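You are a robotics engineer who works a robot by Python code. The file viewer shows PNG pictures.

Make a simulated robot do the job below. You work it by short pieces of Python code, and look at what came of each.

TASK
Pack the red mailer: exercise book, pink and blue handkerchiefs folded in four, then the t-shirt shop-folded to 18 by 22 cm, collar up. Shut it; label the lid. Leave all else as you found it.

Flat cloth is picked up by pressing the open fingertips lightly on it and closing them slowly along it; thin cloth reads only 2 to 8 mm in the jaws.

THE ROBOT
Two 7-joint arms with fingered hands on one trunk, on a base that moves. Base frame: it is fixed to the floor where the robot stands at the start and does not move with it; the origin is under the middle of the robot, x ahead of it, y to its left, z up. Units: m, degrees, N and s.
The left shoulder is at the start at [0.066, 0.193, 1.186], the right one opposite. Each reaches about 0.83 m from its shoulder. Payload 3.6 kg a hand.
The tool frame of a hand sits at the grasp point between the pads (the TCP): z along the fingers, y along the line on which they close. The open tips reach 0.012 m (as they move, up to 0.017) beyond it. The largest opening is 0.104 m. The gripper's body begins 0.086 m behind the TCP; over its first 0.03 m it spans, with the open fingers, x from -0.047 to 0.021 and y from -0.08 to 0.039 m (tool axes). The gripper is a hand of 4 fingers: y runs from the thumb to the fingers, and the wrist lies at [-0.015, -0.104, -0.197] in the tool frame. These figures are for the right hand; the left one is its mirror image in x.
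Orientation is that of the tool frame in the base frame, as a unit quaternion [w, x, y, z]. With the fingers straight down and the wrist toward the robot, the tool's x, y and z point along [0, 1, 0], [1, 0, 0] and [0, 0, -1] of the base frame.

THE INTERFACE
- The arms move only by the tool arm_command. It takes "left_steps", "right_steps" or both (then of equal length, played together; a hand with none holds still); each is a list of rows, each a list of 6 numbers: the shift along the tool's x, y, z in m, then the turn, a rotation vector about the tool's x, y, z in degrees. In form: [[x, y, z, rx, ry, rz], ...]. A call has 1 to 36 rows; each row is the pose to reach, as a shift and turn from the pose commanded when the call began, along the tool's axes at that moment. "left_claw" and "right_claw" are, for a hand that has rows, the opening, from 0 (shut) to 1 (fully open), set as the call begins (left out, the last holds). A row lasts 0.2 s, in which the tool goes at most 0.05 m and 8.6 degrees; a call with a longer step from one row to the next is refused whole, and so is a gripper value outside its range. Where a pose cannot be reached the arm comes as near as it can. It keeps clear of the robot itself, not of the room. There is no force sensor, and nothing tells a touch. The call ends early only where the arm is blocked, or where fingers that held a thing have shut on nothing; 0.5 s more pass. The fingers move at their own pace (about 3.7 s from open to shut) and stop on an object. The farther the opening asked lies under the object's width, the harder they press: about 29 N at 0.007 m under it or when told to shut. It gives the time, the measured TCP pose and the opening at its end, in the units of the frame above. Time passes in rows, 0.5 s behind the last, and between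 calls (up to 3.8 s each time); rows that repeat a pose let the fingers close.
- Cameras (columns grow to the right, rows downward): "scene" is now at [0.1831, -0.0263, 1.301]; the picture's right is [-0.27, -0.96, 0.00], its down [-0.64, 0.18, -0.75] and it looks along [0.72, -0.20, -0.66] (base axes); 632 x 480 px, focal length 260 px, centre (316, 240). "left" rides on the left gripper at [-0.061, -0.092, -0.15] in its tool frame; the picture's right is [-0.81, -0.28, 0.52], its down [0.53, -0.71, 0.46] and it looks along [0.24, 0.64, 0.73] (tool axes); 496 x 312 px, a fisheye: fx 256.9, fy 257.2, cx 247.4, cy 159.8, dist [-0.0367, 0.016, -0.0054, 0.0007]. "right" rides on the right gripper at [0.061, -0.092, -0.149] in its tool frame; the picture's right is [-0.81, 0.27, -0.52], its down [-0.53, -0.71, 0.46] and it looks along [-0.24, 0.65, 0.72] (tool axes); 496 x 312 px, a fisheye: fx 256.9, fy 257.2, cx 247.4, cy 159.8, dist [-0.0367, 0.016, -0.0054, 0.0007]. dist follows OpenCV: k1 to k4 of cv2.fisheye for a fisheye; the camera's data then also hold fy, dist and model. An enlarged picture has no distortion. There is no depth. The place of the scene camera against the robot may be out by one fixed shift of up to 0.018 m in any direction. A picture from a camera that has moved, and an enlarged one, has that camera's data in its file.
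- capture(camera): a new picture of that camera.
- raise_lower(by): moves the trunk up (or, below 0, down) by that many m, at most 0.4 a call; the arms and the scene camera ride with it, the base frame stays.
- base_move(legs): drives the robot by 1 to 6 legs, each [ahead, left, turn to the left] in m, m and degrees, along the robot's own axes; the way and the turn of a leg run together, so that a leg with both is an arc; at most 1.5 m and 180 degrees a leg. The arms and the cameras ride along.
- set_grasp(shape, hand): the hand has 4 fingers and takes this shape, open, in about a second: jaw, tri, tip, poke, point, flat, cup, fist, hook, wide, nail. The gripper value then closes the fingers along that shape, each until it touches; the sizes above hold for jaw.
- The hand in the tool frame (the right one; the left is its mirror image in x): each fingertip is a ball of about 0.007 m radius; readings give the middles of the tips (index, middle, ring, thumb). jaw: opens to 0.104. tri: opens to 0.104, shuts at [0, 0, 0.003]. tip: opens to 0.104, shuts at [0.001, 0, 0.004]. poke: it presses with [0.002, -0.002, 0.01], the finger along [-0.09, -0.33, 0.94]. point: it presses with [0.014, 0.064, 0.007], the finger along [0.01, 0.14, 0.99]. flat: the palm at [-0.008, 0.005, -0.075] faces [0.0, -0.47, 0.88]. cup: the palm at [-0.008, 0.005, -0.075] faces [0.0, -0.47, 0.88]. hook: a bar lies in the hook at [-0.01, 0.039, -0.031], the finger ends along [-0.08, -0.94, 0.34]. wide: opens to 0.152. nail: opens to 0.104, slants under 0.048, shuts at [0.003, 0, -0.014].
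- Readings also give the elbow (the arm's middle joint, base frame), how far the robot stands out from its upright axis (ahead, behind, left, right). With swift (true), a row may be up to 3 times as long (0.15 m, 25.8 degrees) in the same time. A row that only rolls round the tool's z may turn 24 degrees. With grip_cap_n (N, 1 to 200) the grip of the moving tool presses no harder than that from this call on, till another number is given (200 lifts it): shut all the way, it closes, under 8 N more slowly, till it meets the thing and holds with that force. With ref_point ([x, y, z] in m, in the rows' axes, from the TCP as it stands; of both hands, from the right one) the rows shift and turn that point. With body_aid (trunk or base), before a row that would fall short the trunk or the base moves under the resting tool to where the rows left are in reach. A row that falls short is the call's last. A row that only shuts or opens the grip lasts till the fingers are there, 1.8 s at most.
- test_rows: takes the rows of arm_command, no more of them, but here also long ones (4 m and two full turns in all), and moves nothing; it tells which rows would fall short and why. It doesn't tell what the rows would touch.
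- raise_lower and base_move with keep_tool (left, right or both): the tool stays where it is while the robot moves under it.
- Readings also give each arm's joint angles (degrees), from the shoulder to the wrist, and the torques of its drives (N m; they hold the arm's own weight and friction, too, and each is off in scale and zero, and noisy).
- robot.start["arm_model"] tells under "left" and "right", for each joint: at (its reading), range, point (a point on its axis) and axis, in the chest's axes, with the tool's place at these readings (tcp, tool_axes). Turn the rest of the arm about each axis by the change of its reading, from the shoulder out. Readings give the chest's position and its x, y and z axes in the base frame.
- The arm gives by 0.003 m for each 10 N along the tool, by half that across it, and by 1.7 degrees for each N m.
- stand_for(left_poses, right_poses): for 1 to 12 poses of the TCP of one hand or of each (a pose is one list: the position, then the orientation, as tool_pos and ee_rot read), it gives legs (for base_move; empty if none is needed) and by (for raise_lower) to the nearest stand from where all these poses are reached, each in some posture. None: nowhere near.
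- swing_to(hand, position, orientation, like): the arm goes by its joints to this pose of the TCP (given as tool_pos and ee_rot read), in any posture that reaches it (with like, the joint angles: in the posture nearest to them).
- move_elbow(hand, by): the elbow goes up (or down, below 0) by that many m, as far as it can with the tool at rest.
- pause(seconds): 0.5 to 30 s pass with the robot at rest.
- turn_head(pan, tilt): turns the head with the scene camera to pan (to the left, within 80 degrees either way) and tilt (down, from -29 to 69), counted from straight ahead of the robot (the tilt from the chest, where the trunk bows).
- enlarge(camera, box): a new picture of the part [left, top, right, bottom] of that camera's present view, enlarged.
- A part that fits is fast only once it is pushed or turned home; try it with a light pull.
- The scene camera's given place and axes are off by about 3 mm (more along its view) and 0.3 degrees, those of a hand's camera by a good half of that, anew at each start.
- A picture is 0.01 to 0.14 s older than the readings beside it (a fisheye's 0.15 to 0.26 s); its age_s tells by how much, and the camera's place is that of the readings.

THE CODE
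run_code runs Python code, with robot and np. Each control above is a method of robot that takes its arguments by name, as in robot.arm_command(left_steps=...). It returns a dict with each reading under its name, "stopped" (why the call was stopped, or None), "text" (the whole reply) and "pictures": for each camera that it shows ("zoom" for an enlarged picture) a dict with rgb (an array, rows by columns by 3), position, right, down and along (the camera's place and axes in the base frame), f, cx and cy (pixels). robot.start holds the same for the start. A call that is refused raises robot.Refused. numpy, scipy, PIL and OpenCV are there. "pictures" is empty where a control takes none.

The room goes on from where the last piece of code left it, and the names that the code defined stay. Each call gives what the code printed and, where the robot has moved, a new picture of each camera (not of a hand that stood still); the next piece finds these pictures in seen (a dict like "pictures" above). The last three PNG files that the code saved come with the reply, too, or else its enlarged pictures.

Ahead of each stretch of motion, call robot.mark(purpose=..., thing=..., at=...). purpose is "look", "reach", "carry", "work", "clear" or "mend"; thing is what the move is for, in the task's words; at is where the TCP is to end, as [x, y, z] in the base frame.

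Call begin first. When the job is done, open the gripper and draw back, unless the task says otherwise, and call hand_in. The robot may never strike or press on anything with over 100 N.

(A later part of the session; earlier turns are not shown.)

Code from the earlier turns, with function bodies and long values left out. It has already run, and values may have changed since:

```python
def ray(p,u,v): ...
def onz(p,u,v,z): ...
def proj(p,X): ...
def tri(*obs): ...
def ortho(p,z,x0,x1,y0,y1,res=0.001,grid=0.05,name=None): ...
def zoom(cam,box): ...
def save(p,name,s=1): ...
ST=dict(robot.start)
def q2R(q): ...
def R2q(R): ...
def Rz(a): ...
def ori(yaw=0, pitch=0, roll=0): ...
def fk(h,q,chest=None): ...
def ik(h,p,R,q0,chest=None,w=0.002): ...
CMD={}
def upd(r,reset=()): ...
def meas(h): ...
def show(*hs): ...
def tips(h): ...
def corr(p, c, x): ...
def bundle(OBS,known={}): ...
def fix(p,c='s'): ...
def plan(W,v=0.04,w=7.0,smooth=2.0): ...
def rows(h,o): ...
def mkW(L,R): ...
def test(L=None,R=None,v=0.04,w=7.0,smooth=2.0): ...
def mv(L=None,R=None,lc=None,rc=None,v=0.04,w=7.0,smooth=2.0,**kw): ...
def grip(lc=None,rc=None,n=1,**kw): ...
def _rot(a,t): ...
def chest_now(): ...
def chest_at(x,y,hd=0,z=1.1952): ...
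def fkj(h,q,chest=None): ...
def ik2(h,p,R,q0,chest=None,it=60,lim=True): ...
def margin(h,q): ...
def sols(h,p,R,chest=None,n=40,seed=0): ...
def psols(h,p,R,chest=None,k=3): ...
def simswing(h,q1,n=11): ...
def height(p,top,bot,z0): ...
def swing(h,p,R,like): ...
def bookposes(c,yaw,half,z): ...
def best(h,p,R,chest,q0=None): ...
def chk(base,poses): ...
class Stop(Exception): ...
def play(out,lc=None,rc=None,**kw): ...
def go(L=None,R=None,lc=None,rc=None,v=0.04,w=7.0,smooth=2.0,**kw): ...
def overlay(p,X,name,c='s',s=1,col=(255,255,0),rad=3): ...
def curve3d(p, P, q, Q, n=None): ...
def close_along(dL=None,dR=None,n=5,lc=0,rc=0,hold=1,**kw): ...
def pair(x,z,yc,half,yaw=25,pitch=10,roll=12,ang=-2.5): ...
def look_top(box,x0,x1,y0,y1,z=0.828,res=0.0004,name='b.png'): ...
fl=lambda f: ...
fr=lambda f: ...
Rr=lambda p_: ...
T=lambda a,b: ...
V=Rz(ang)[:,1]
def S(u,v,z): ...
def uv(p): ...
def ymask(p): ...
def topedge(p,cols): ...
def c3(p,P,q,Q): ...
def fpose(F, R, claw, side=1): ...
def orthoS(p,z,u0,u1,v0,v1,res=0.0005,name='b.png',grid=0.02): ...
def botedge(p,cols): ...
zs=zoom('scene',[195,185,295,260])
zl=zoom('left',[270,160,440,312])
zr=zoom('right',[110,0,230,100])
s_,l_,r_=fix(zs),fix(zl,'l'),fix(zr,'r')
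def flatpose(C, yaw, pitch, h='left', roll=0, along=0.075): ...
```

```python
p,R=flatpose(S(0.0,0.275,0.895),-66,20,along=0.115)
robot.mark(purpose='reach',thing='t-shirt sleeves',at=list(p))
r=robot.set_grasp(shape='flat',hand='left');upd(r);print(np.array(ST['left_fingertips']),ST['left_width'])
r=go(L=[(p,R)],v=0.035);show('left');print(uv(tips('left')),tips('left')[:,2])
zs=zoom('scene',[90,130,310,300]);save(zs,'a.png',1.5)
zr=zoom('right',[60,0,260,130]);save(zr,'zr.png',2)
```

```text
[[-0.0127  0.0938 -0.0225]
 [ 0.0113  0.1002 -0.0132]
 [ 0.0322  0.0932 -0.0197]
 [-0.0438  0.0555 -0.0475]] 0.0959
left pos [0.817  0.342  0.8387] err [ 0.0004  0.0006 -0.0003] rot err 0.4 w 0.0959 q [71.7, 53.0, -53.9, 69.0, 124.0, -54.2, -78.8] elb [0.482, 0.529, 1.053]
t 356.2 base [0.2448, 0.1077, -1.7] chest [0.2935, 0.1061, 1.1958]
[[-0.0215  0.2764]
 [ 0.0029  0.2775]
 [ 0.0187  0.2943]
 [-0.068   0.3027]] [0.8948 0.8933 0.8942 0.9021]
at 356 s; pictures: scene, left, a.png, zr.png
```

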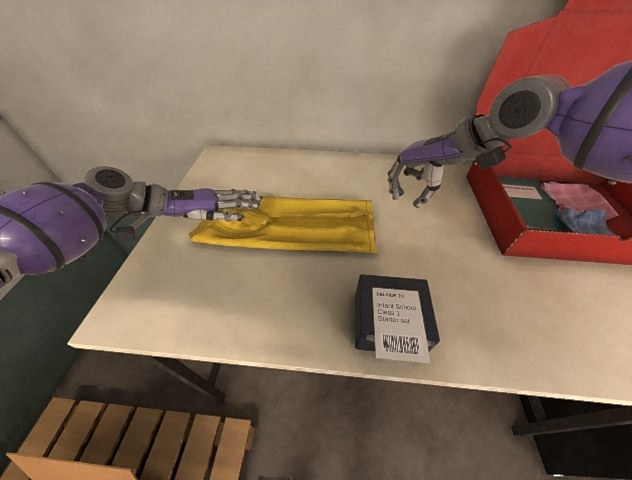

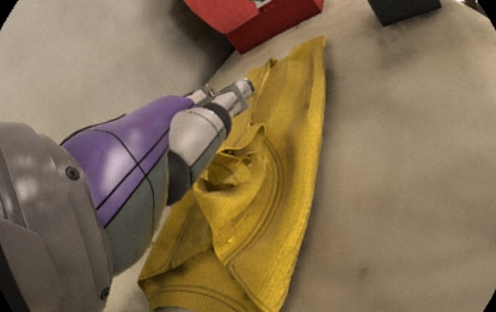

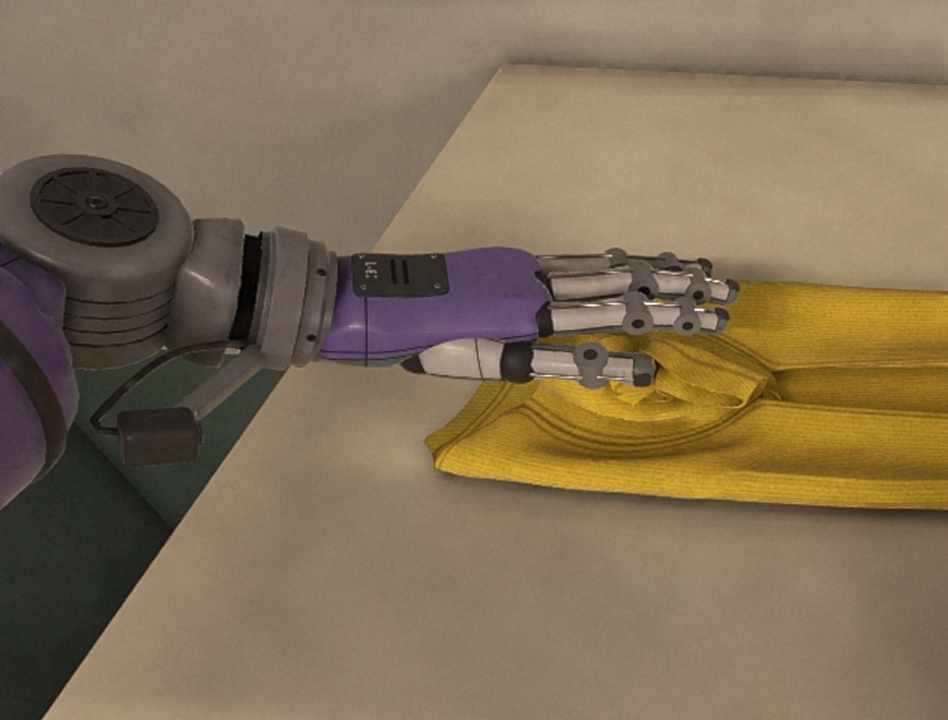

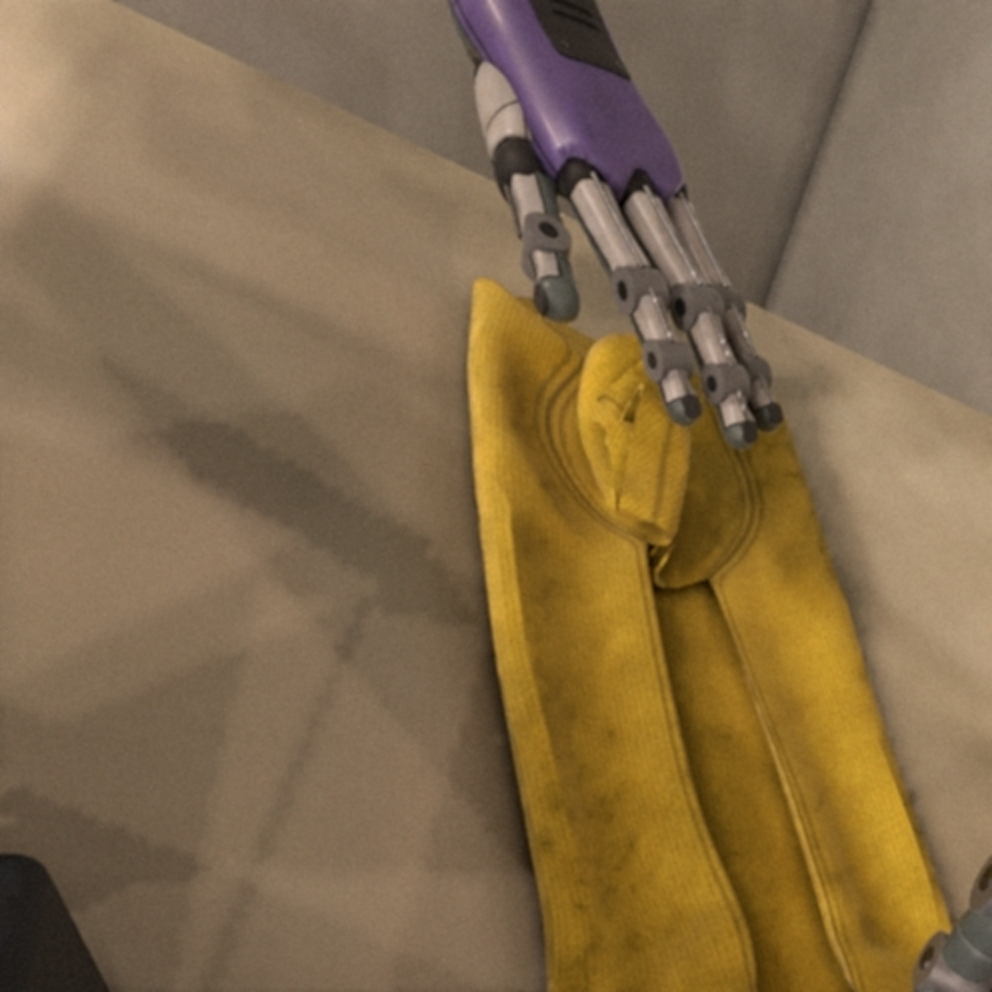

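```python
def tippose(F,R,t=np.array([0.0113,0.1002,-0.0132])): return (np.array(F)-R@t,R)
RF=ori(-72,28,0)
robot.mark(purpose='work',thing='t-shirt sleeves',at=list(tippose(S(0.006,0.262,0.8335),RF)[0]))
r=go(L=[tippose(S(0.008,0.264,0.868),RF),tippose(S(0.004,0.262,0.8335),RF)],v=[0.014,0.009],w=4);show('left');print(uv(tips('left')),tips('left')[:,2])
zr=zoom('right',[60,0,260,130]);save(zr,'zr.png',2)
```

```text
left pos [0.8286 0.3228 0.7741] err [-0.0001  0.0012 -0.0007] rot err 0.5 w 0.0959 q [71.8, 36.2, -48.4, 38.1, 129.2, -69.1, -103.1] elb [0.523, 0.459, 1.014]
t 358.2 base [0.2448, 0.1077, -1.7] chest [0.2935, 0.1061, 1.1958]
[[-0.02    0.2632]
 [ 0.0044  0.2617]
 [ 0.0219  0.2767]
 [-0.0637  0.2948]] [0.8408 0.8406 0.8404 0.8421]
at 358 s; pictures: scene, left, zr.png
```

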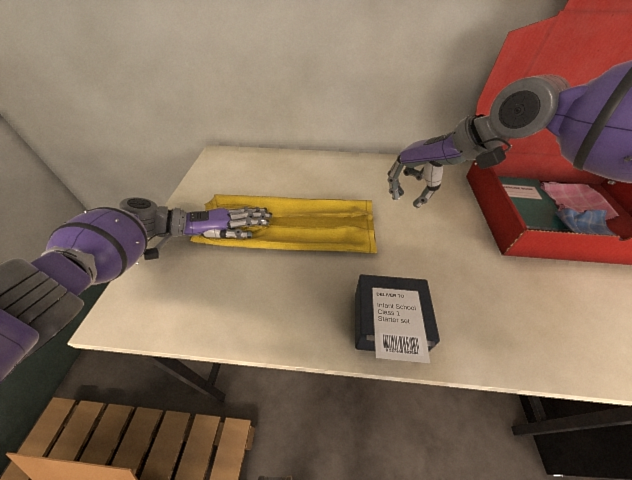

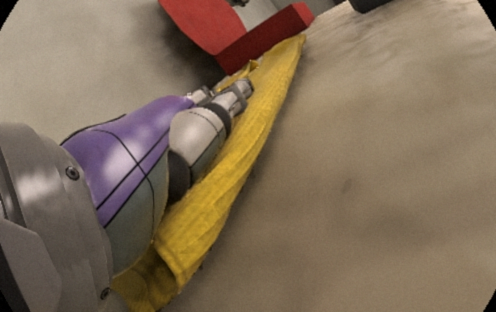

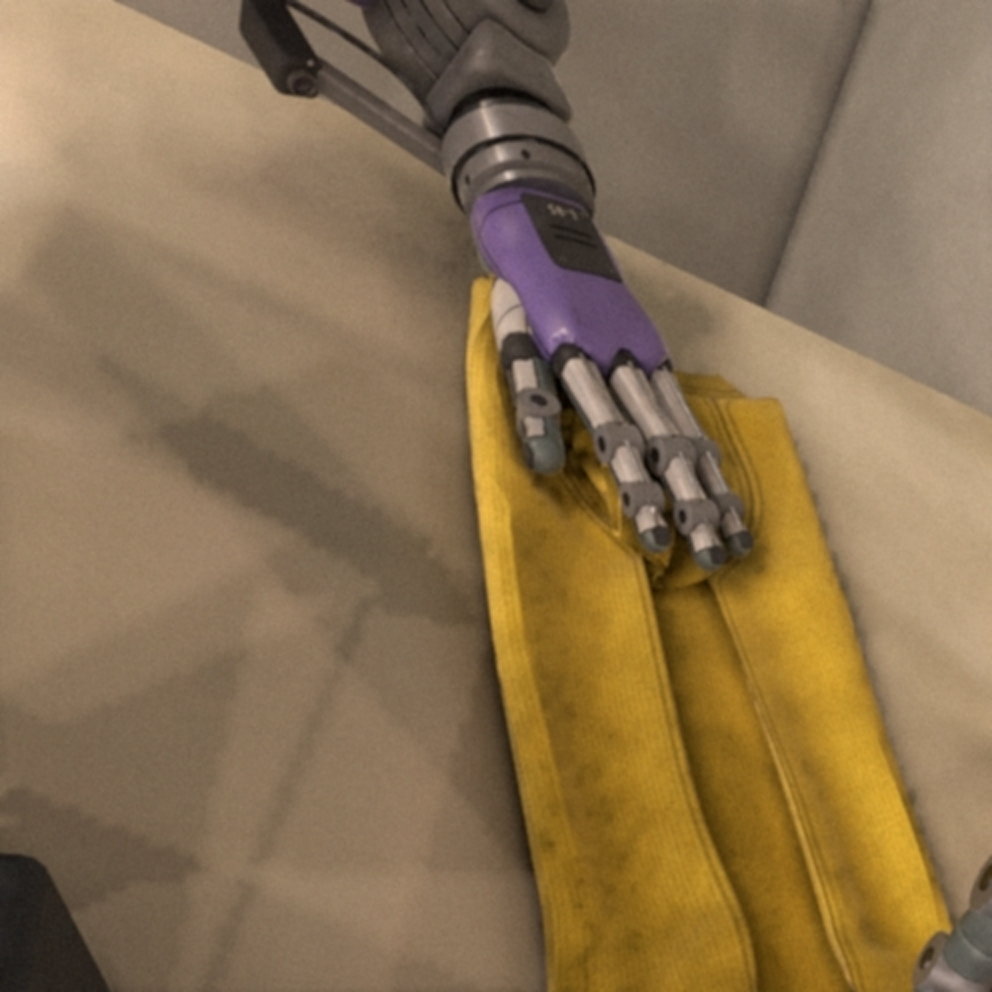

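```python
p,R=CMD['left']
go(L=[(p+[0,0,-0.005],R)],v=0.005);show('left');print(tips('left')[:,2])
robot.mark(purpose='clear',thing='t-shirt sleeves',at=list(S(-0.04,0.22,0.93)))
r=go(L=[(p+[0,0,0.04],ori(-72,26,0)),(S(-0.03,0.29,0.885),ori(-74,14,0)),(S(-0.04,0.22,0.93),ori(-78,3,0))],v=[0.02,0.035,0.035]);show('left')
r=robot.set_grasp(shape='tri',hand='left');upd(r)
zs=zoom('scene',[170,170,400,320]);save(zs,'a.png',1.5)
zr=zoom('right',[110,0,230,100]);save(zr,'zr.png',2)
```

```text
left pos [0.8285 0.3217 0.7698] err [-0.0002  0.0001 -0.    ] rot err 0.5 w 0.0 q [72.0, 35.3, -48.3, 36.4, 129.1, -69.6, -104.0] elb [0.525, 0.455, 1.013]
t 359.2 base [0.2448, 0.1077, -1.7] chest [0.2934, 0.1061, 1.1958]
[0.8372 0.8364 0.8362 0.8379]
left pos [0.8189 0.2074 0.9297] err [ 0.0002  0.0002 -0.0003] rot err 0.4 w 0.0959 q [96.6, 40.7, -69.7, 79.6, 101.6, -64.6, -45.8] elb [0.564, 0.474, 1.11]
t 361.7 base [0.2448, 0.1077, -1.7] chest [0.2935, 0.106, 1.196]
at 363 s; pictures: scene, left, a.png, zr.png
```

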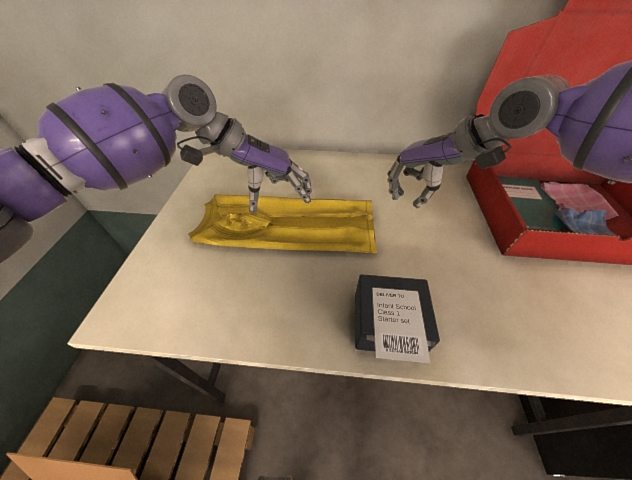

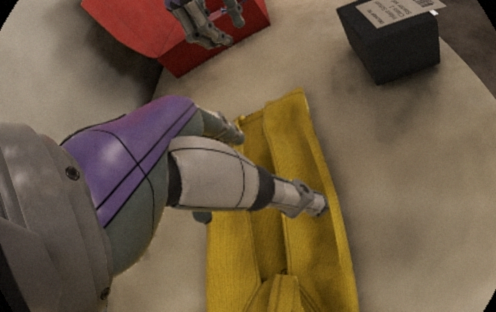

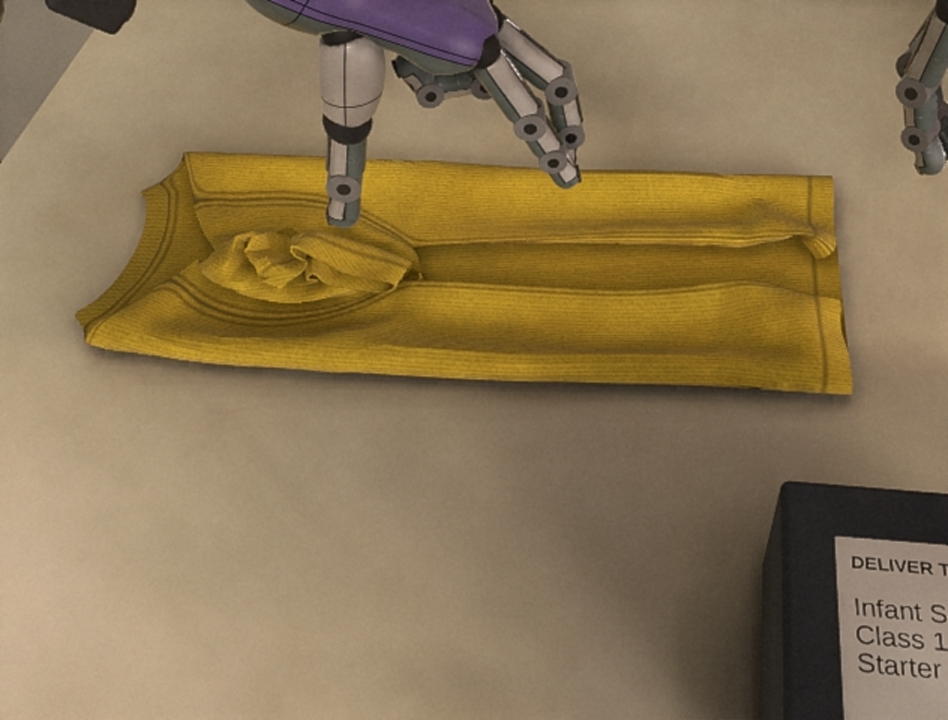

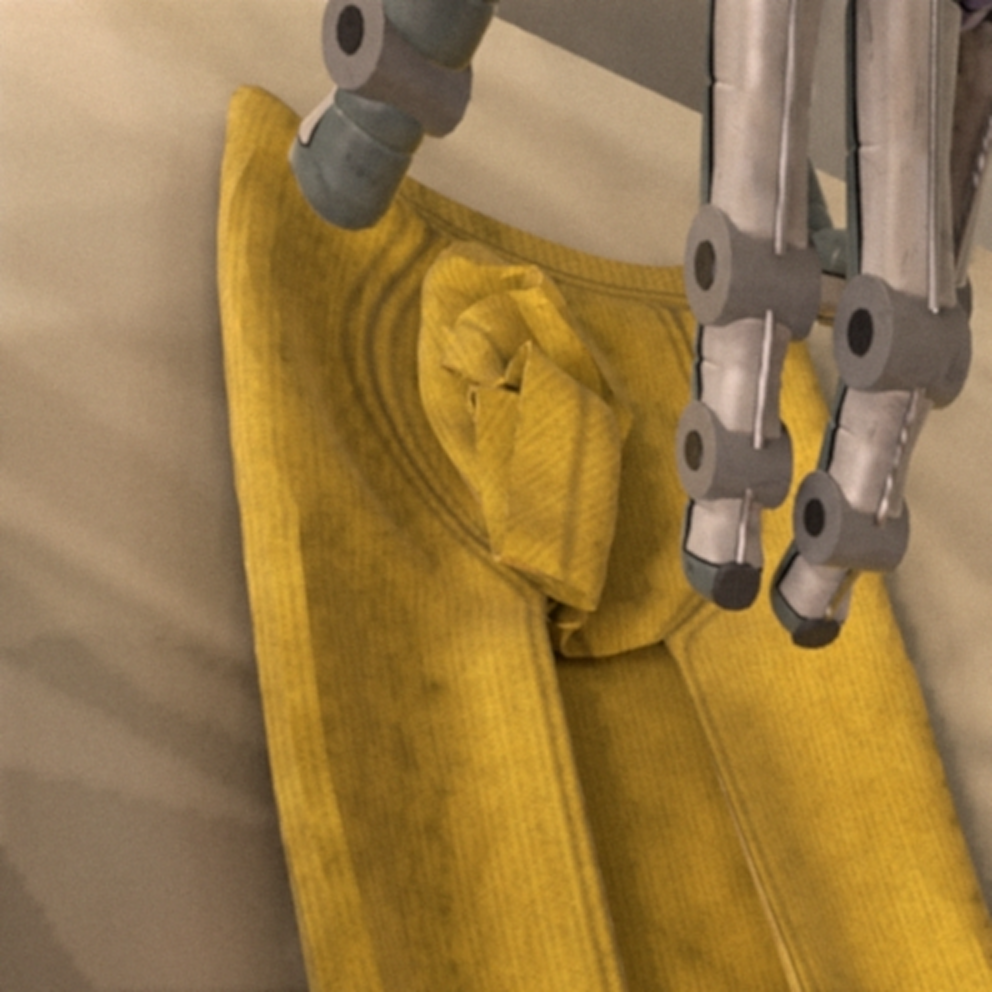

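```python
s_,r_=fix(zs),fix(zr,'r')
for nm,obs in dict(tip=[(s_,292/1.5,243/1.5),(r_,528/2,343/2)],up=[(s_,246/1.5,238/1.5),(r_,538/2,270/2)],low=[(s_,412/1.5,262/1.5),(r_,595/2,610/2)],c=[(s_,398/1.5,286/1.5),(r_,497/2,557/2)],shF=[(s_,186/1.5,152/1.5),(r_,790/2,312/2)]).items():
    X,e=tri(*obs);print(nm,uv(X),round(X[2],4),e)
zs2=zoom('scene',[205,195,285,255]);save(zs2,'a.png',1.5)
```

```text
tip [-0.0258  0.32  ] 0.8595 [0.0012, 0.0012]
up [-0.0216  0.3487] 0.8598 [0.0011, 0.0011]
low [-0.0121  0.2568] 0.8367 [0.0009, 0.0009]
c [-0.0368  0.2589] 0.8424 [0.0007, 0.0007]
shF [0.0752 0.4256] 0.8351 [0.0002, 0.0002]
at 363 s; pictures: a.png
```

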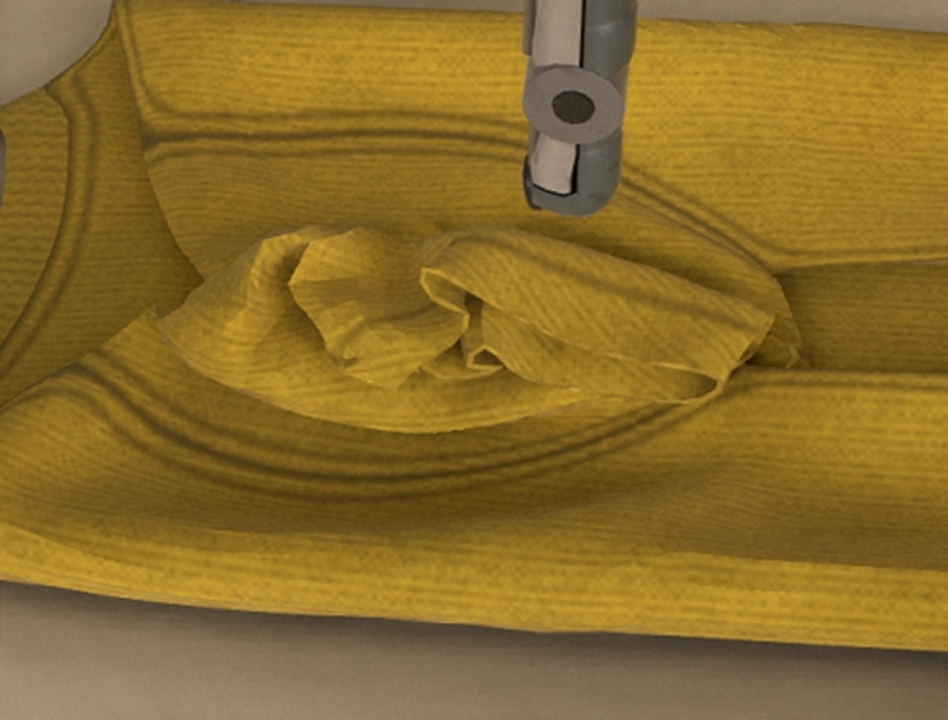

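```python
zbox1=zoom('scene',[460,140,632,270])
robot.mark(purpose='reach',thing='t-shirt hem',at=list(S(0.068,0.04,0.85)))
r=robot.base_move(legs=[[0.135,-0.025,0]],keep_tool='right');upd(r,('left','right'));show()
if not r['stopped']:
    RL=ori(-91.4,1.2,0);RR=ori(88.6,0.7,0)
    r=go(L=[(S(0.072,0.06,0.895),ori(-88,1.5,0)),(S(0.068,0.041,0.856),RL)],R=[(S(-0.042,0.02,0.895),ori(82,0.7,0)),(S(-0.043,0.038,0.856),RR)],lc=0.40,rc=0.40,v=[0.017,0.012],w=5)
    show()
    for h in('left','right'): print(uv(tips(h)),tips(h)[:,2])
    zs=zoom('scene',[270,200,430,370]);save(zs,'a.png',1.5)
```

```text
left pos [0.9512 0.1793 0.9298] err [0. 0. 0.] rot err 0.0 w 0.0985 q [96.6, 40.7, -69.6, 79.6, 101.7, -64.6, -46.0] elb [0.696, 0.446, 1.109]
right pos [ 0.8132 -0.0526  0.9495] err [0. 0. 0.] rot err 0.0 w 0.0264 q [124.0, 61.5, -106.9, 126.3, 75.8, -43.8, 18.2] elb [0.604, -0.381, 1.201]
t 366.0 base [0.3752, 0.0812, -1.9] chest [0.4255, 0.0776, 1.1956]
left pos [0.9178 0.0223 0.8557] err [ 0.001  -0.0004 -0.0003] rot err 0.4 w 0.0415 q [92.7, 19.0, -75.5, 70.8, 94.1, -60.3, -48.4] elb [0.732, 0.336, 1.071]
right pos [0.8061 0.0261 0.8559] err [ 0.0003  0.0004 -0.0001] rot err 0.4 w 0.04 q [108.5, 43.3, -105.1, 106.8, 101.4, -39.1, -38.2] elb [0.676, -0.316, 1.145]
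t 369.4 base [0.3754, 0.0811, -1.9] chest [0.4259, 0.0774, 1.196]
[[0.0607 0.0134]
 [0.0791 0.0126]
 [0.0931 0.0495]
 [0.0673 0.0704]] [0.8524 0.8523 0.9112 0.8519]
[[-0.052   0.0665]
 [-0.0345  0.0668]
 [-0.0182  0.0311]
 [-0.0416  0.0107]] [0.8531 0.8518 0.9105 0.8529]
at 369 s; pictures: scene, right, left, a.png
```

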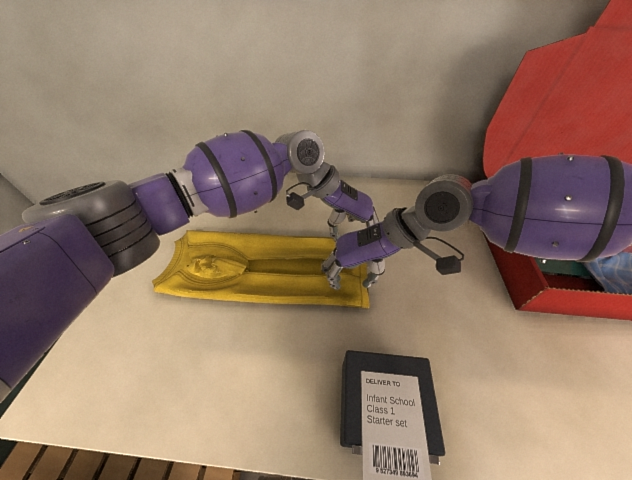

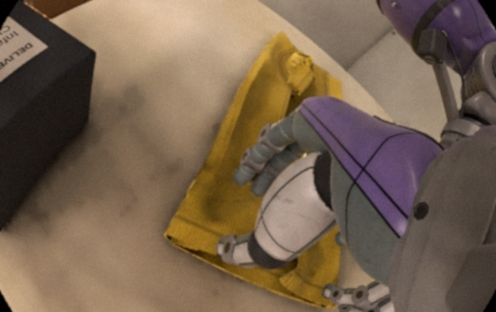

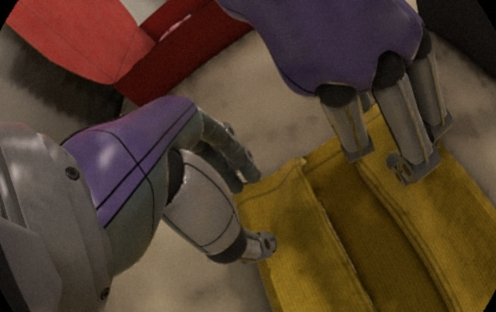

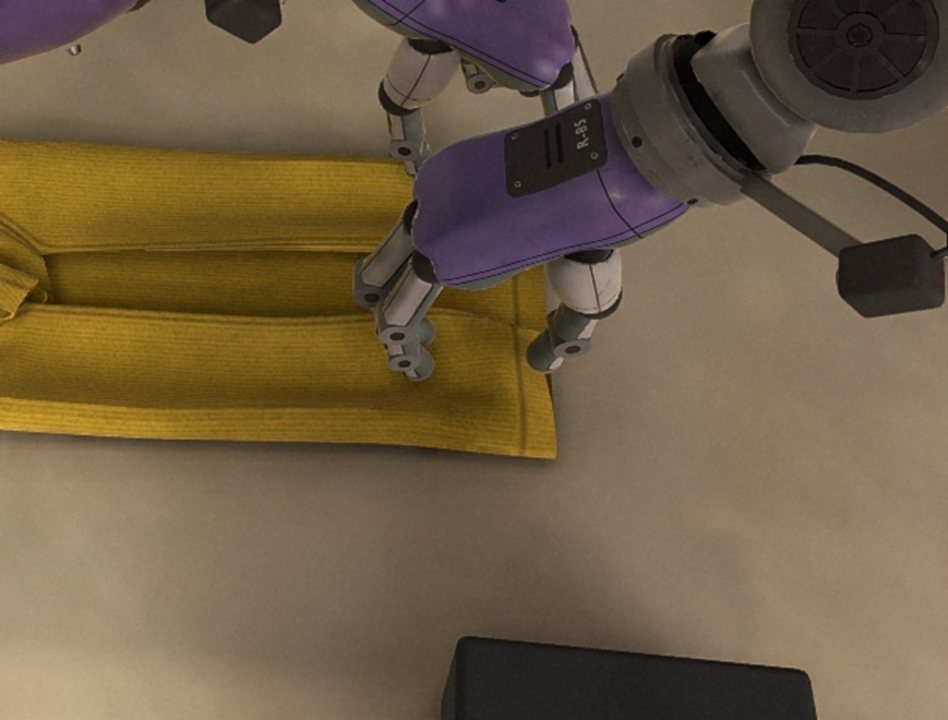

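```python
r=go(L=[(S(0.066,0.042,0.8335),RL)],R=[(S(-0.044,0.041,0.8328),ori(88.6,1.2,0))],v=0.008);show()
for h in('left','right'): print(uv(tips(h)),tips(h)[:,2])
z=zoom('left',[190,130,350,290]);save(z,'zl.png')
z=zoom('right',[150,130,310,290]);save(z,'zr.png')
```

```text
left pos [0.9154 0.023  0.8359] err [ 0.0005 -0.0008  0.0024] rot err 0.4 w 0.042 q [90.6, 18.6, -75.6, 69.4, 93.5, -58.9, -50.3] elb [0.728, 0.334, 1.061]
right pos [0.8059 0.0287 0.8351] err [ 0.0009 -0.      0.0023] rot err 0.3 w 0.041 q [106.7, 42.0, -106.7, 104.7, 101.3, -36.4, -40.0] elb [0.679, -0.31, 1.136]
t 370.9 base [0.3753, 0.0811, -1.9] chest [0.425, 0.0773, 1.1965]
[[0.0595 0.0126]
 [0.0766 0.0132]
 [0.0907 0.0502]
 [0.0657 0.0687]] [0.8326 0.8326 0.8914 0.8322]
[[-0.0523  0.0691]
 [-0.0361  0.0683]
 [-0.0186  0.0334]
 [-0.0422  0.0113]] [0.8324 0.8318 0.8897 0.831 ]
at 371 s; pictures: scene, right, left, zl.png, zr.png
```

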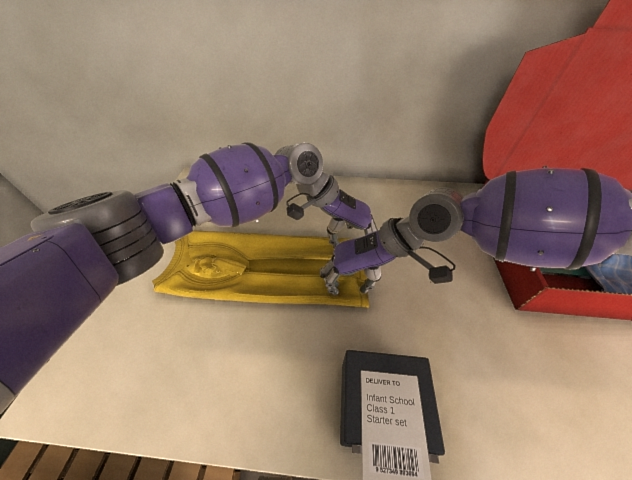

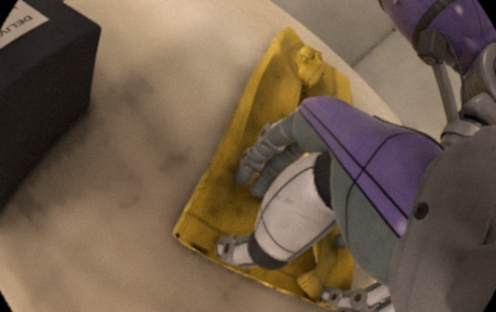

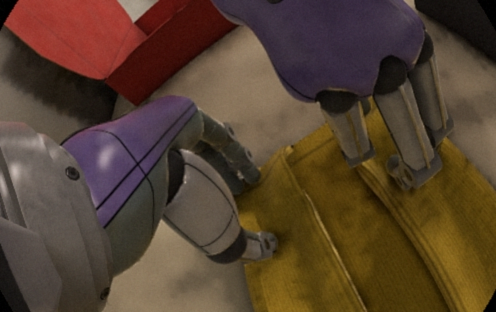

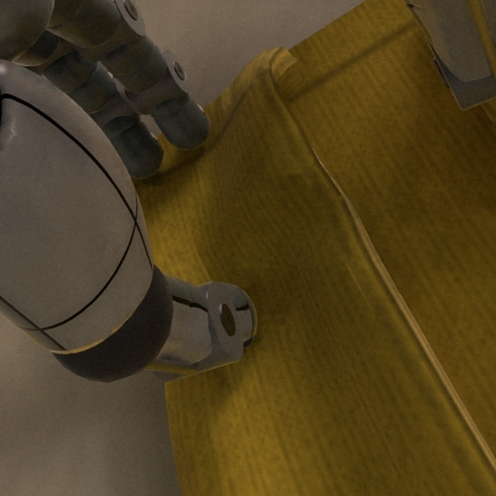

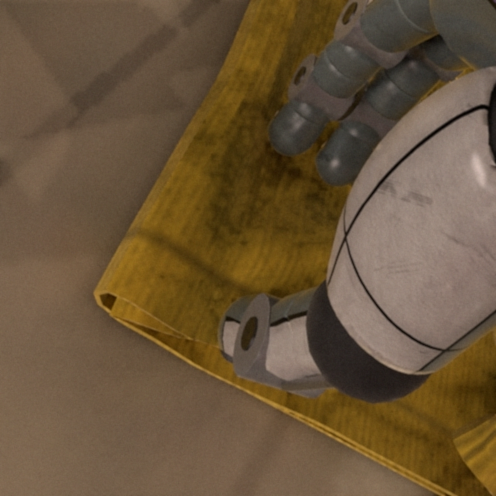

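```python
robot.mark(purpose='work',thing='t-shirt hem',at=list(S(0.066,0.062,0.834)))
r=close_along(dL=V*0.02+[0,0,0.0005],dR=V*0.02+[0,0,0.0005],n=8,hold=1);show()
for h in('left','right'): print(uv(tips(h)),tips(h)[:,2])
z=zoom('left',[190,110,370,290]);save(z,'zl.png',1.5)
z=zoom('right',[150,130,330,310]);save(z,'zr.png',1.5)
zs=zoom('scene',[290,220,410,330]);save(zs,'a.png',1.5)
```

```text
left pos [0.9161 0.0422 0.8369] err [ 0.0001 -0.0015  0.0029] rot err 0.2 w 0.0 q [91.3, 21.5, -76.4, 71.0, 95.8, -59.0, -51.5] elb [0.726, 0.35, 1.063]
right pos [0.8071 0.0485 0.8356] err [ 0.001  -0.0002  0.0023] rot err 0.3 w 0.0 q [107.1, 39.0, -106.6, 104.2, 99.2, -36.0, -36.1] elb [0.689, -0.297, 1.134]
t 373.2 base [0.3754, 0.0811, -1.9] chest [0.4255, 0.0772, 1.1949]
[[0.0571 0.0541]
 [0.0748 0.0536]
 [0.0907 0.0688]
 [0.0662 0.0717]] [0.8323 0.8324 0.8926 0.8332]
[[-0.052   0.0626]
 [-0.0332  0.0643]
 [-0.0174  0.0538]
 [-0.0415  0.046 ]] [0.8309 0.8334 0.8934 0.8317]
at 373 s; pictures: scene, right, left, zl.png, zr.png, a.png
```

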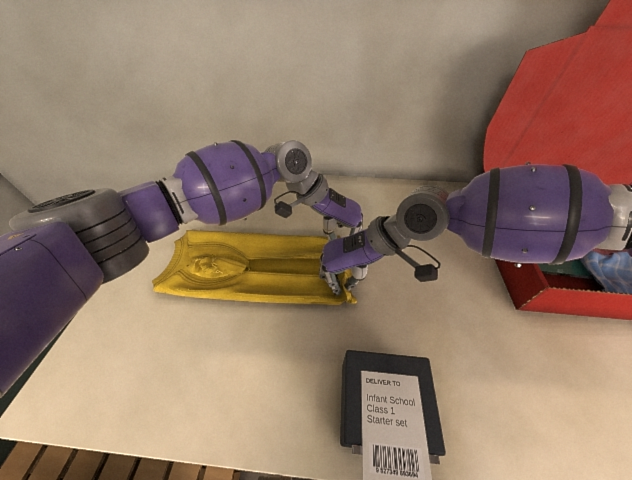

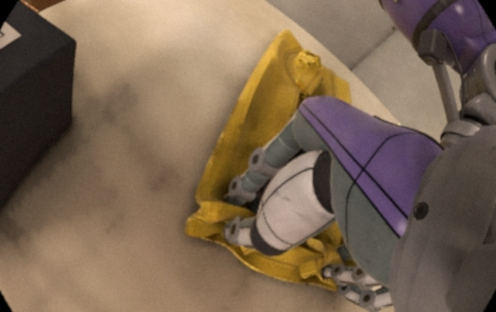

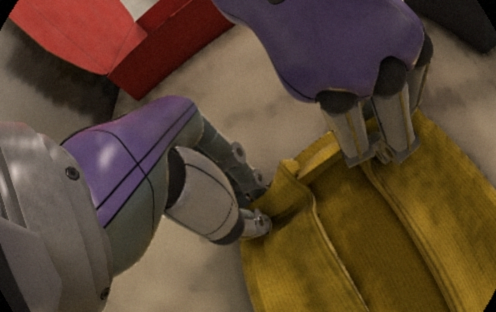

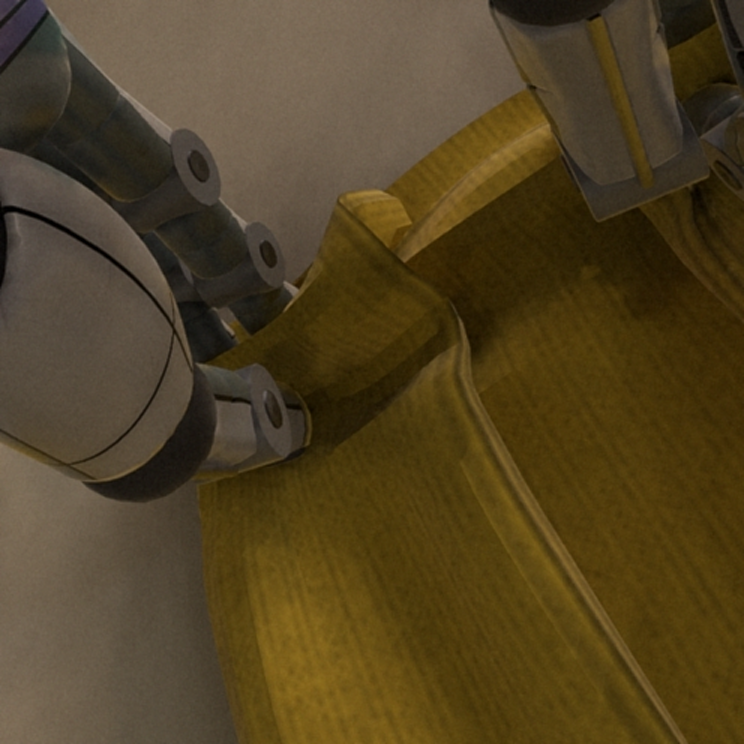

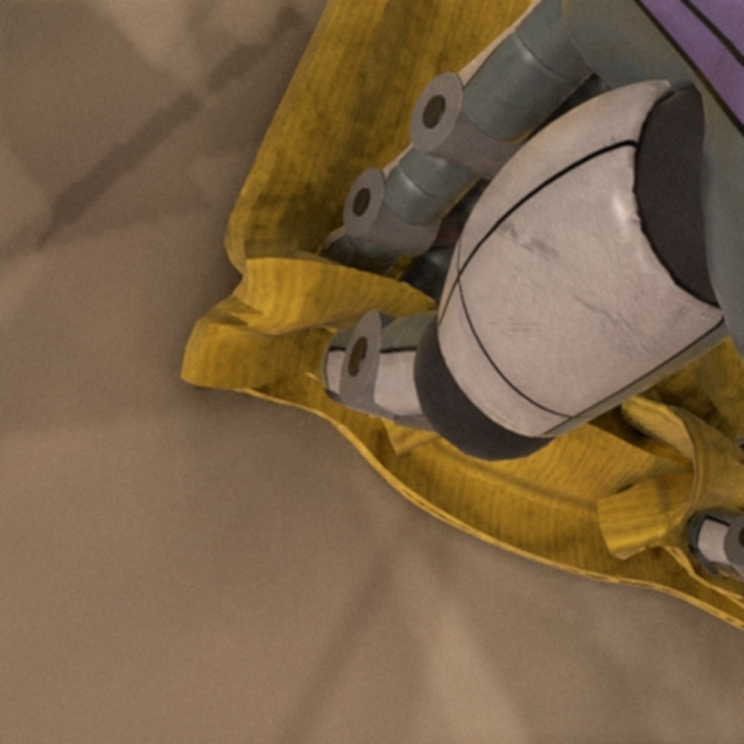

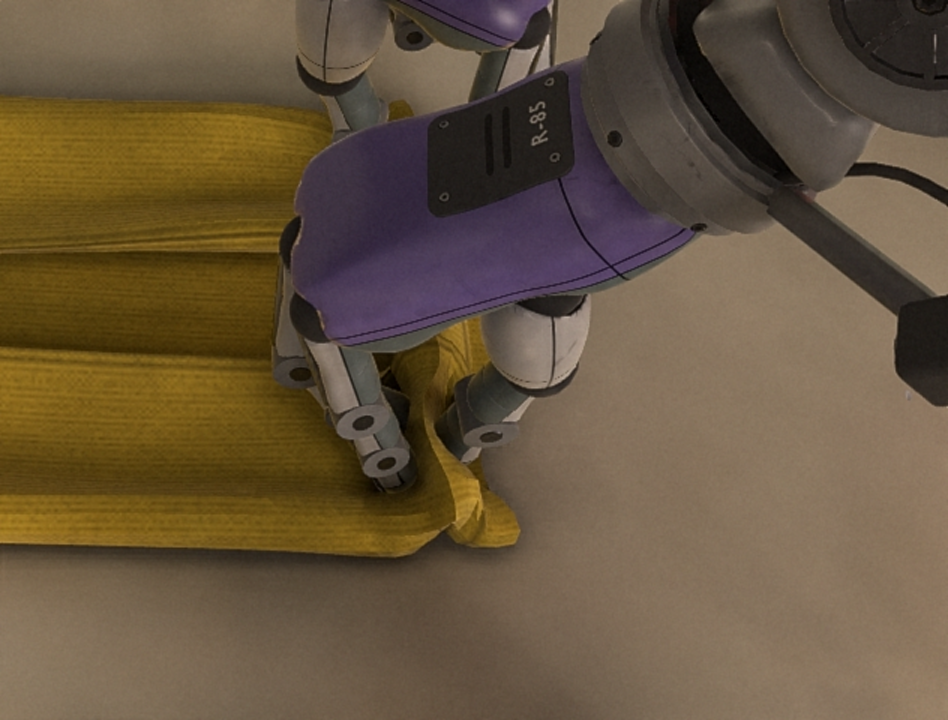

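```python
O=S(0.011,0,0);ang=-1.6;U=Rz(ang)[:,0];V=Rz(ang)[:,1]
uL,uR=uv(CMD['left'][0])[0],uv(CMD['right'][0])[0];print(uL,uR,uv(CMD['left'][0])[1],uv(CMD['right'][0])[1])
def two(path,uL,uR,dv=0):
    return dict(L=[(S(uL,v+dv,z),ori(ang-90,lam,0)) for v,z,lam in path],R=[(S(uR,v,z),ori(ang+90,-lam,0)) for v,z,lam in path])
robot.mark(purpose='work',thing='t-shirt hem',at=list(S(uL,0.09,0.985)))
r=go(**two([(0.045,0.856,-6),(-0.06,0.866,-14),(-0.055,0.905,-12),(-0.02,0.948,-6),(0.035,0.978,0),(0.09,0.985,8)],uL,uR,0.002),v=[0.012,0.022,0.018,0.022,0.022,0.02],w=5);show()
```

```text
0.05660412366874373 -0.0533843590268753 0.060539021991551534 0.062418828980442036
left pos [0.9168 0.0749 0.9848] err [-0.     -0.0003 -0.0002] rot err 0.4 w 0.0 q [99.2, 30.7, -65.8, 82.4, 103.9, -69.4, -45.9] elb [0.726, 0.398, 1.112]
right pos [0.807  0.076  0.9848] err [ 0.0002 -0.0003 -0.0002] rot err 0.2 w 0.0 q [125.7, 32.7, -99.3, 108.7, 104.3, -55.4, -17.9] elb [0.71, -0.267, 1.224]
t 377.7 base [0.3753, 0.0812, -1.9] chest [0.4262, 0.0774, 1.1946]
at 378 s; pictures: scene, right, left
```

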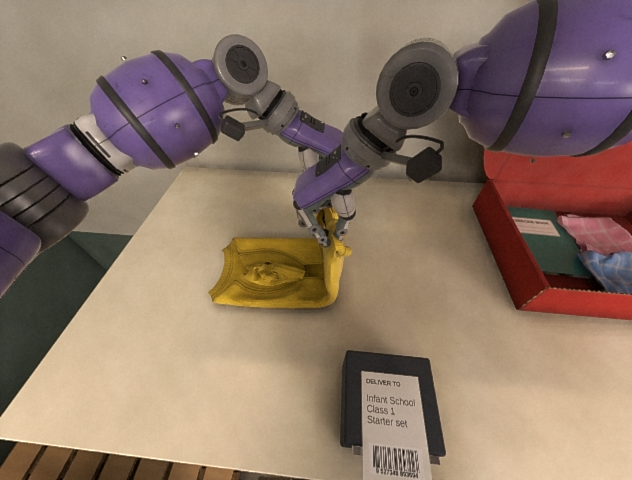

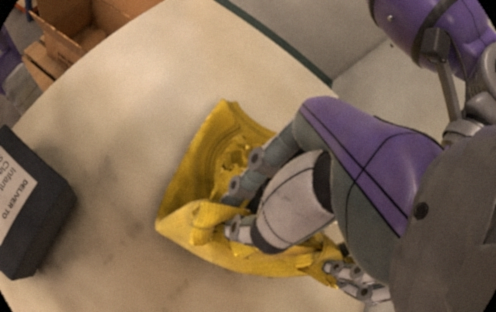

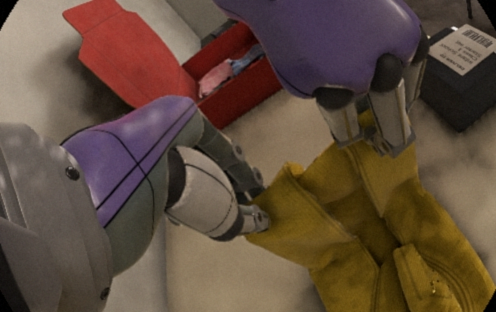

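```python
zs=zoom('scene',[170,170,400,340]);save(zs,'a.png',1.5)
orthoS(fix(zs),0.827,-0.14,0.14,-0.04,0.40)
```

```text
at 378 s; pictures: a.png, b.png
```

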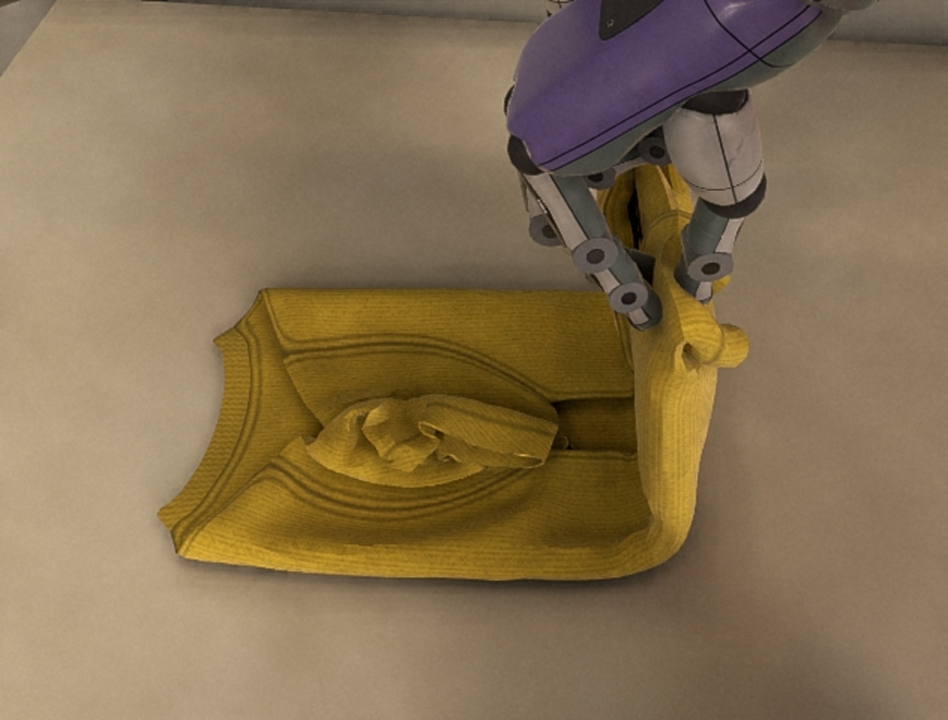

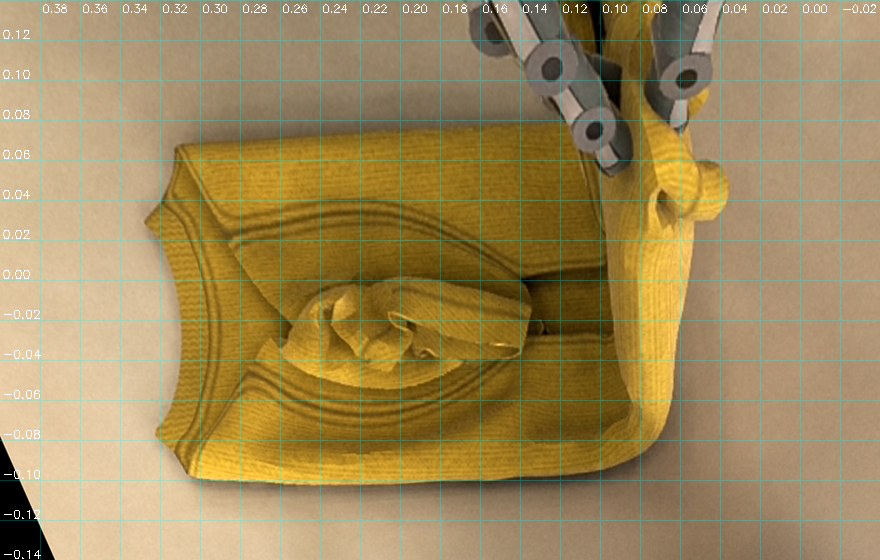

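```python
def two2(path):
    # (v,z,lean,du,dyaw)
    L=[];R=[]
    for v,z,lam,du,dy in path:
        c=S(du,v,z);e=Rz(ang+dy)[:,0]
        L.append((c+e*0.055,ori(ang+dy-90,lam,0)));R.append((c-e*0.055,ori(ang+dy+90,-lam,0)))
    return dict(L=L,R=R)
robot.mark(purpose='work',thing='t-shirt hem half',at=list(S(0.041,0.256,0.862)))
r=go(**two2([(0.15,0.968,13,-0.005,1.5),(0.21,0.922,19,-0.010,3),(0.245,0.878,24,-0.013,4),(0.254,0.862,25,-0.014,4)]),v=[0.022,0.022,0.018,0.01],w=5);show()
zs=zoom('scene',[170,170,400,340]);save(zs,'a.png',1.5)
orthoS(fix(zs),0.835,-0.14,0.14,0.0,0.40)
```

```text
left pos [0.9061 0.2415 0.8615] err [ 0.0004  0.0001 -0.0005] rot err 0.2 w 0.0 q [73.3, 47.2, -52.2, 70.5, 125.0, -70.1, -86.4] elb [0.634, 0.478, 1.042]
right pos [0.7962 0.2375 0.8628] err [0.0004 0.0007 0.0008] rot err 0.3 w 0.0 q [108.5, -8.4, -99.2, 73.6, 86.9, -68.1, -11.5] elb [0.741, -0.05, 1.138]
t 381.4 base [0.3754, 0.0811, -1.9] chest [0.4262, 0.0774, 1.1948]
at 382 s; pictures: scene, right, left, a.png, b.png
```

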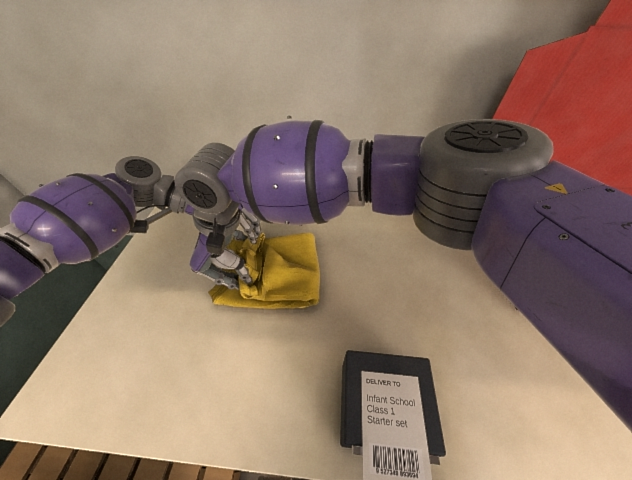

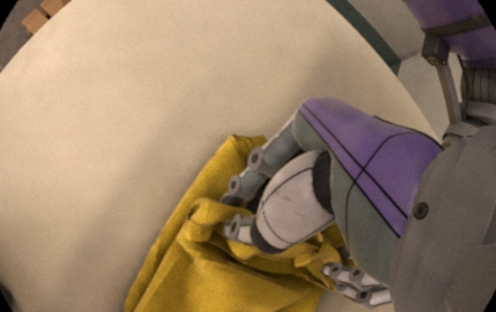

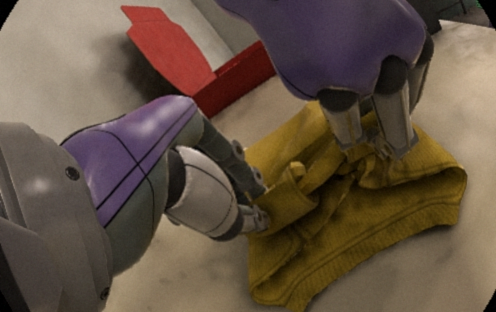

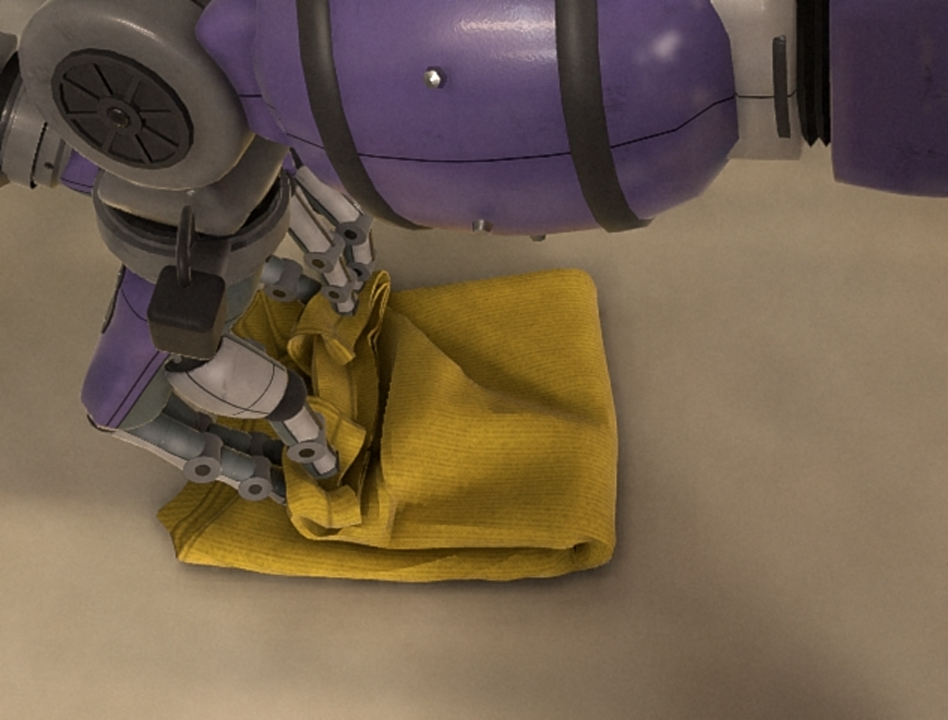

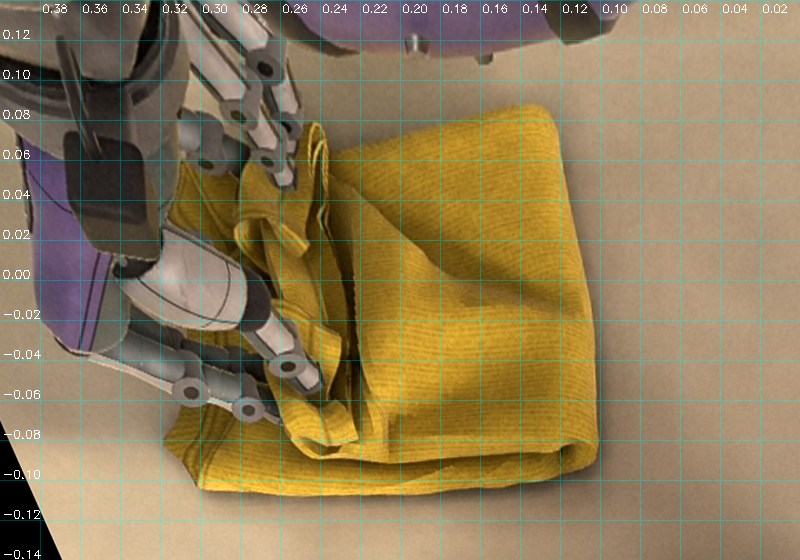

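```python
pL,RL=CMD['left'];pR,RR=CMD['right']
robot.mark(purpose='work',thing='t-shirt hem half',at=list(pL-V*0.018+[0,0,-0.008]))
lam=27;RL=ori(ang+1-90,lam,0);RR=ori(ang+1+90,-lam,0)
go(L=[(pL-V*0.016+U*0.002+[0,0,-0.008],RL)],R=[(pR+V*0.006-U*0.001+[0,0,-0.008],RR)],v=0.007)
robot.mark(purpose='clear',thing='t-shirt hem half',at=list(S(0.05,0.24,0.93)))
close_along(dL=V*0.006+[0,0,0.006],dR=V*0.006+[0,0,0.006],n=6,lc=0.36,rc=0.36,hold=0)
pL,_=CMD['left'];pR,_=CMD['right']
go(L=[(pL+V*0.014+[0,0,0.04],ori(ang-90,16,0)),(pL+V*0.0+[0,0,0.075],ori(ang-90,4,0))],R=[(pR+V*0.014+[0,0,0.04],ori(ang+90,-16,0)),(pR-V*0.02+[0,0,0.075],ori(ang+88,-4,0))],v=0.016);show()
zs=zoom('scene',[190,200,350,330]);save(zs,'a.png',1.5)
zl=zoom('left',[200,130,420,312]);save(zl,'zl.png',1.5)
```

```text
left pos [0.9082 0.2311 0.9343] err [ 0.0007 -0.0002 -0.0007] rot err 0.2 w 0.0387 q [90.7, 47.6, -61.2, 83.2, 107.6, -75.9, -62.2] elb [0.667, 0.477, 1.1]
right pos [0.7949 0.2286 0.9354] err [ 0.0003 -0.0002  0.0004] rot err 0.2 w 0.0373 q [102.0, 9.0, -82.1, 95.4, 78.4, -63.7, -3.9] elb [0.742, -0.144, 1.112]
t 386.8 base [0.3754, 0.0812, -1.9] chest [0.4259, 0.0775, 1.196]
at 387 s; pictures: scene, right, left, a.png, zl.png
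```

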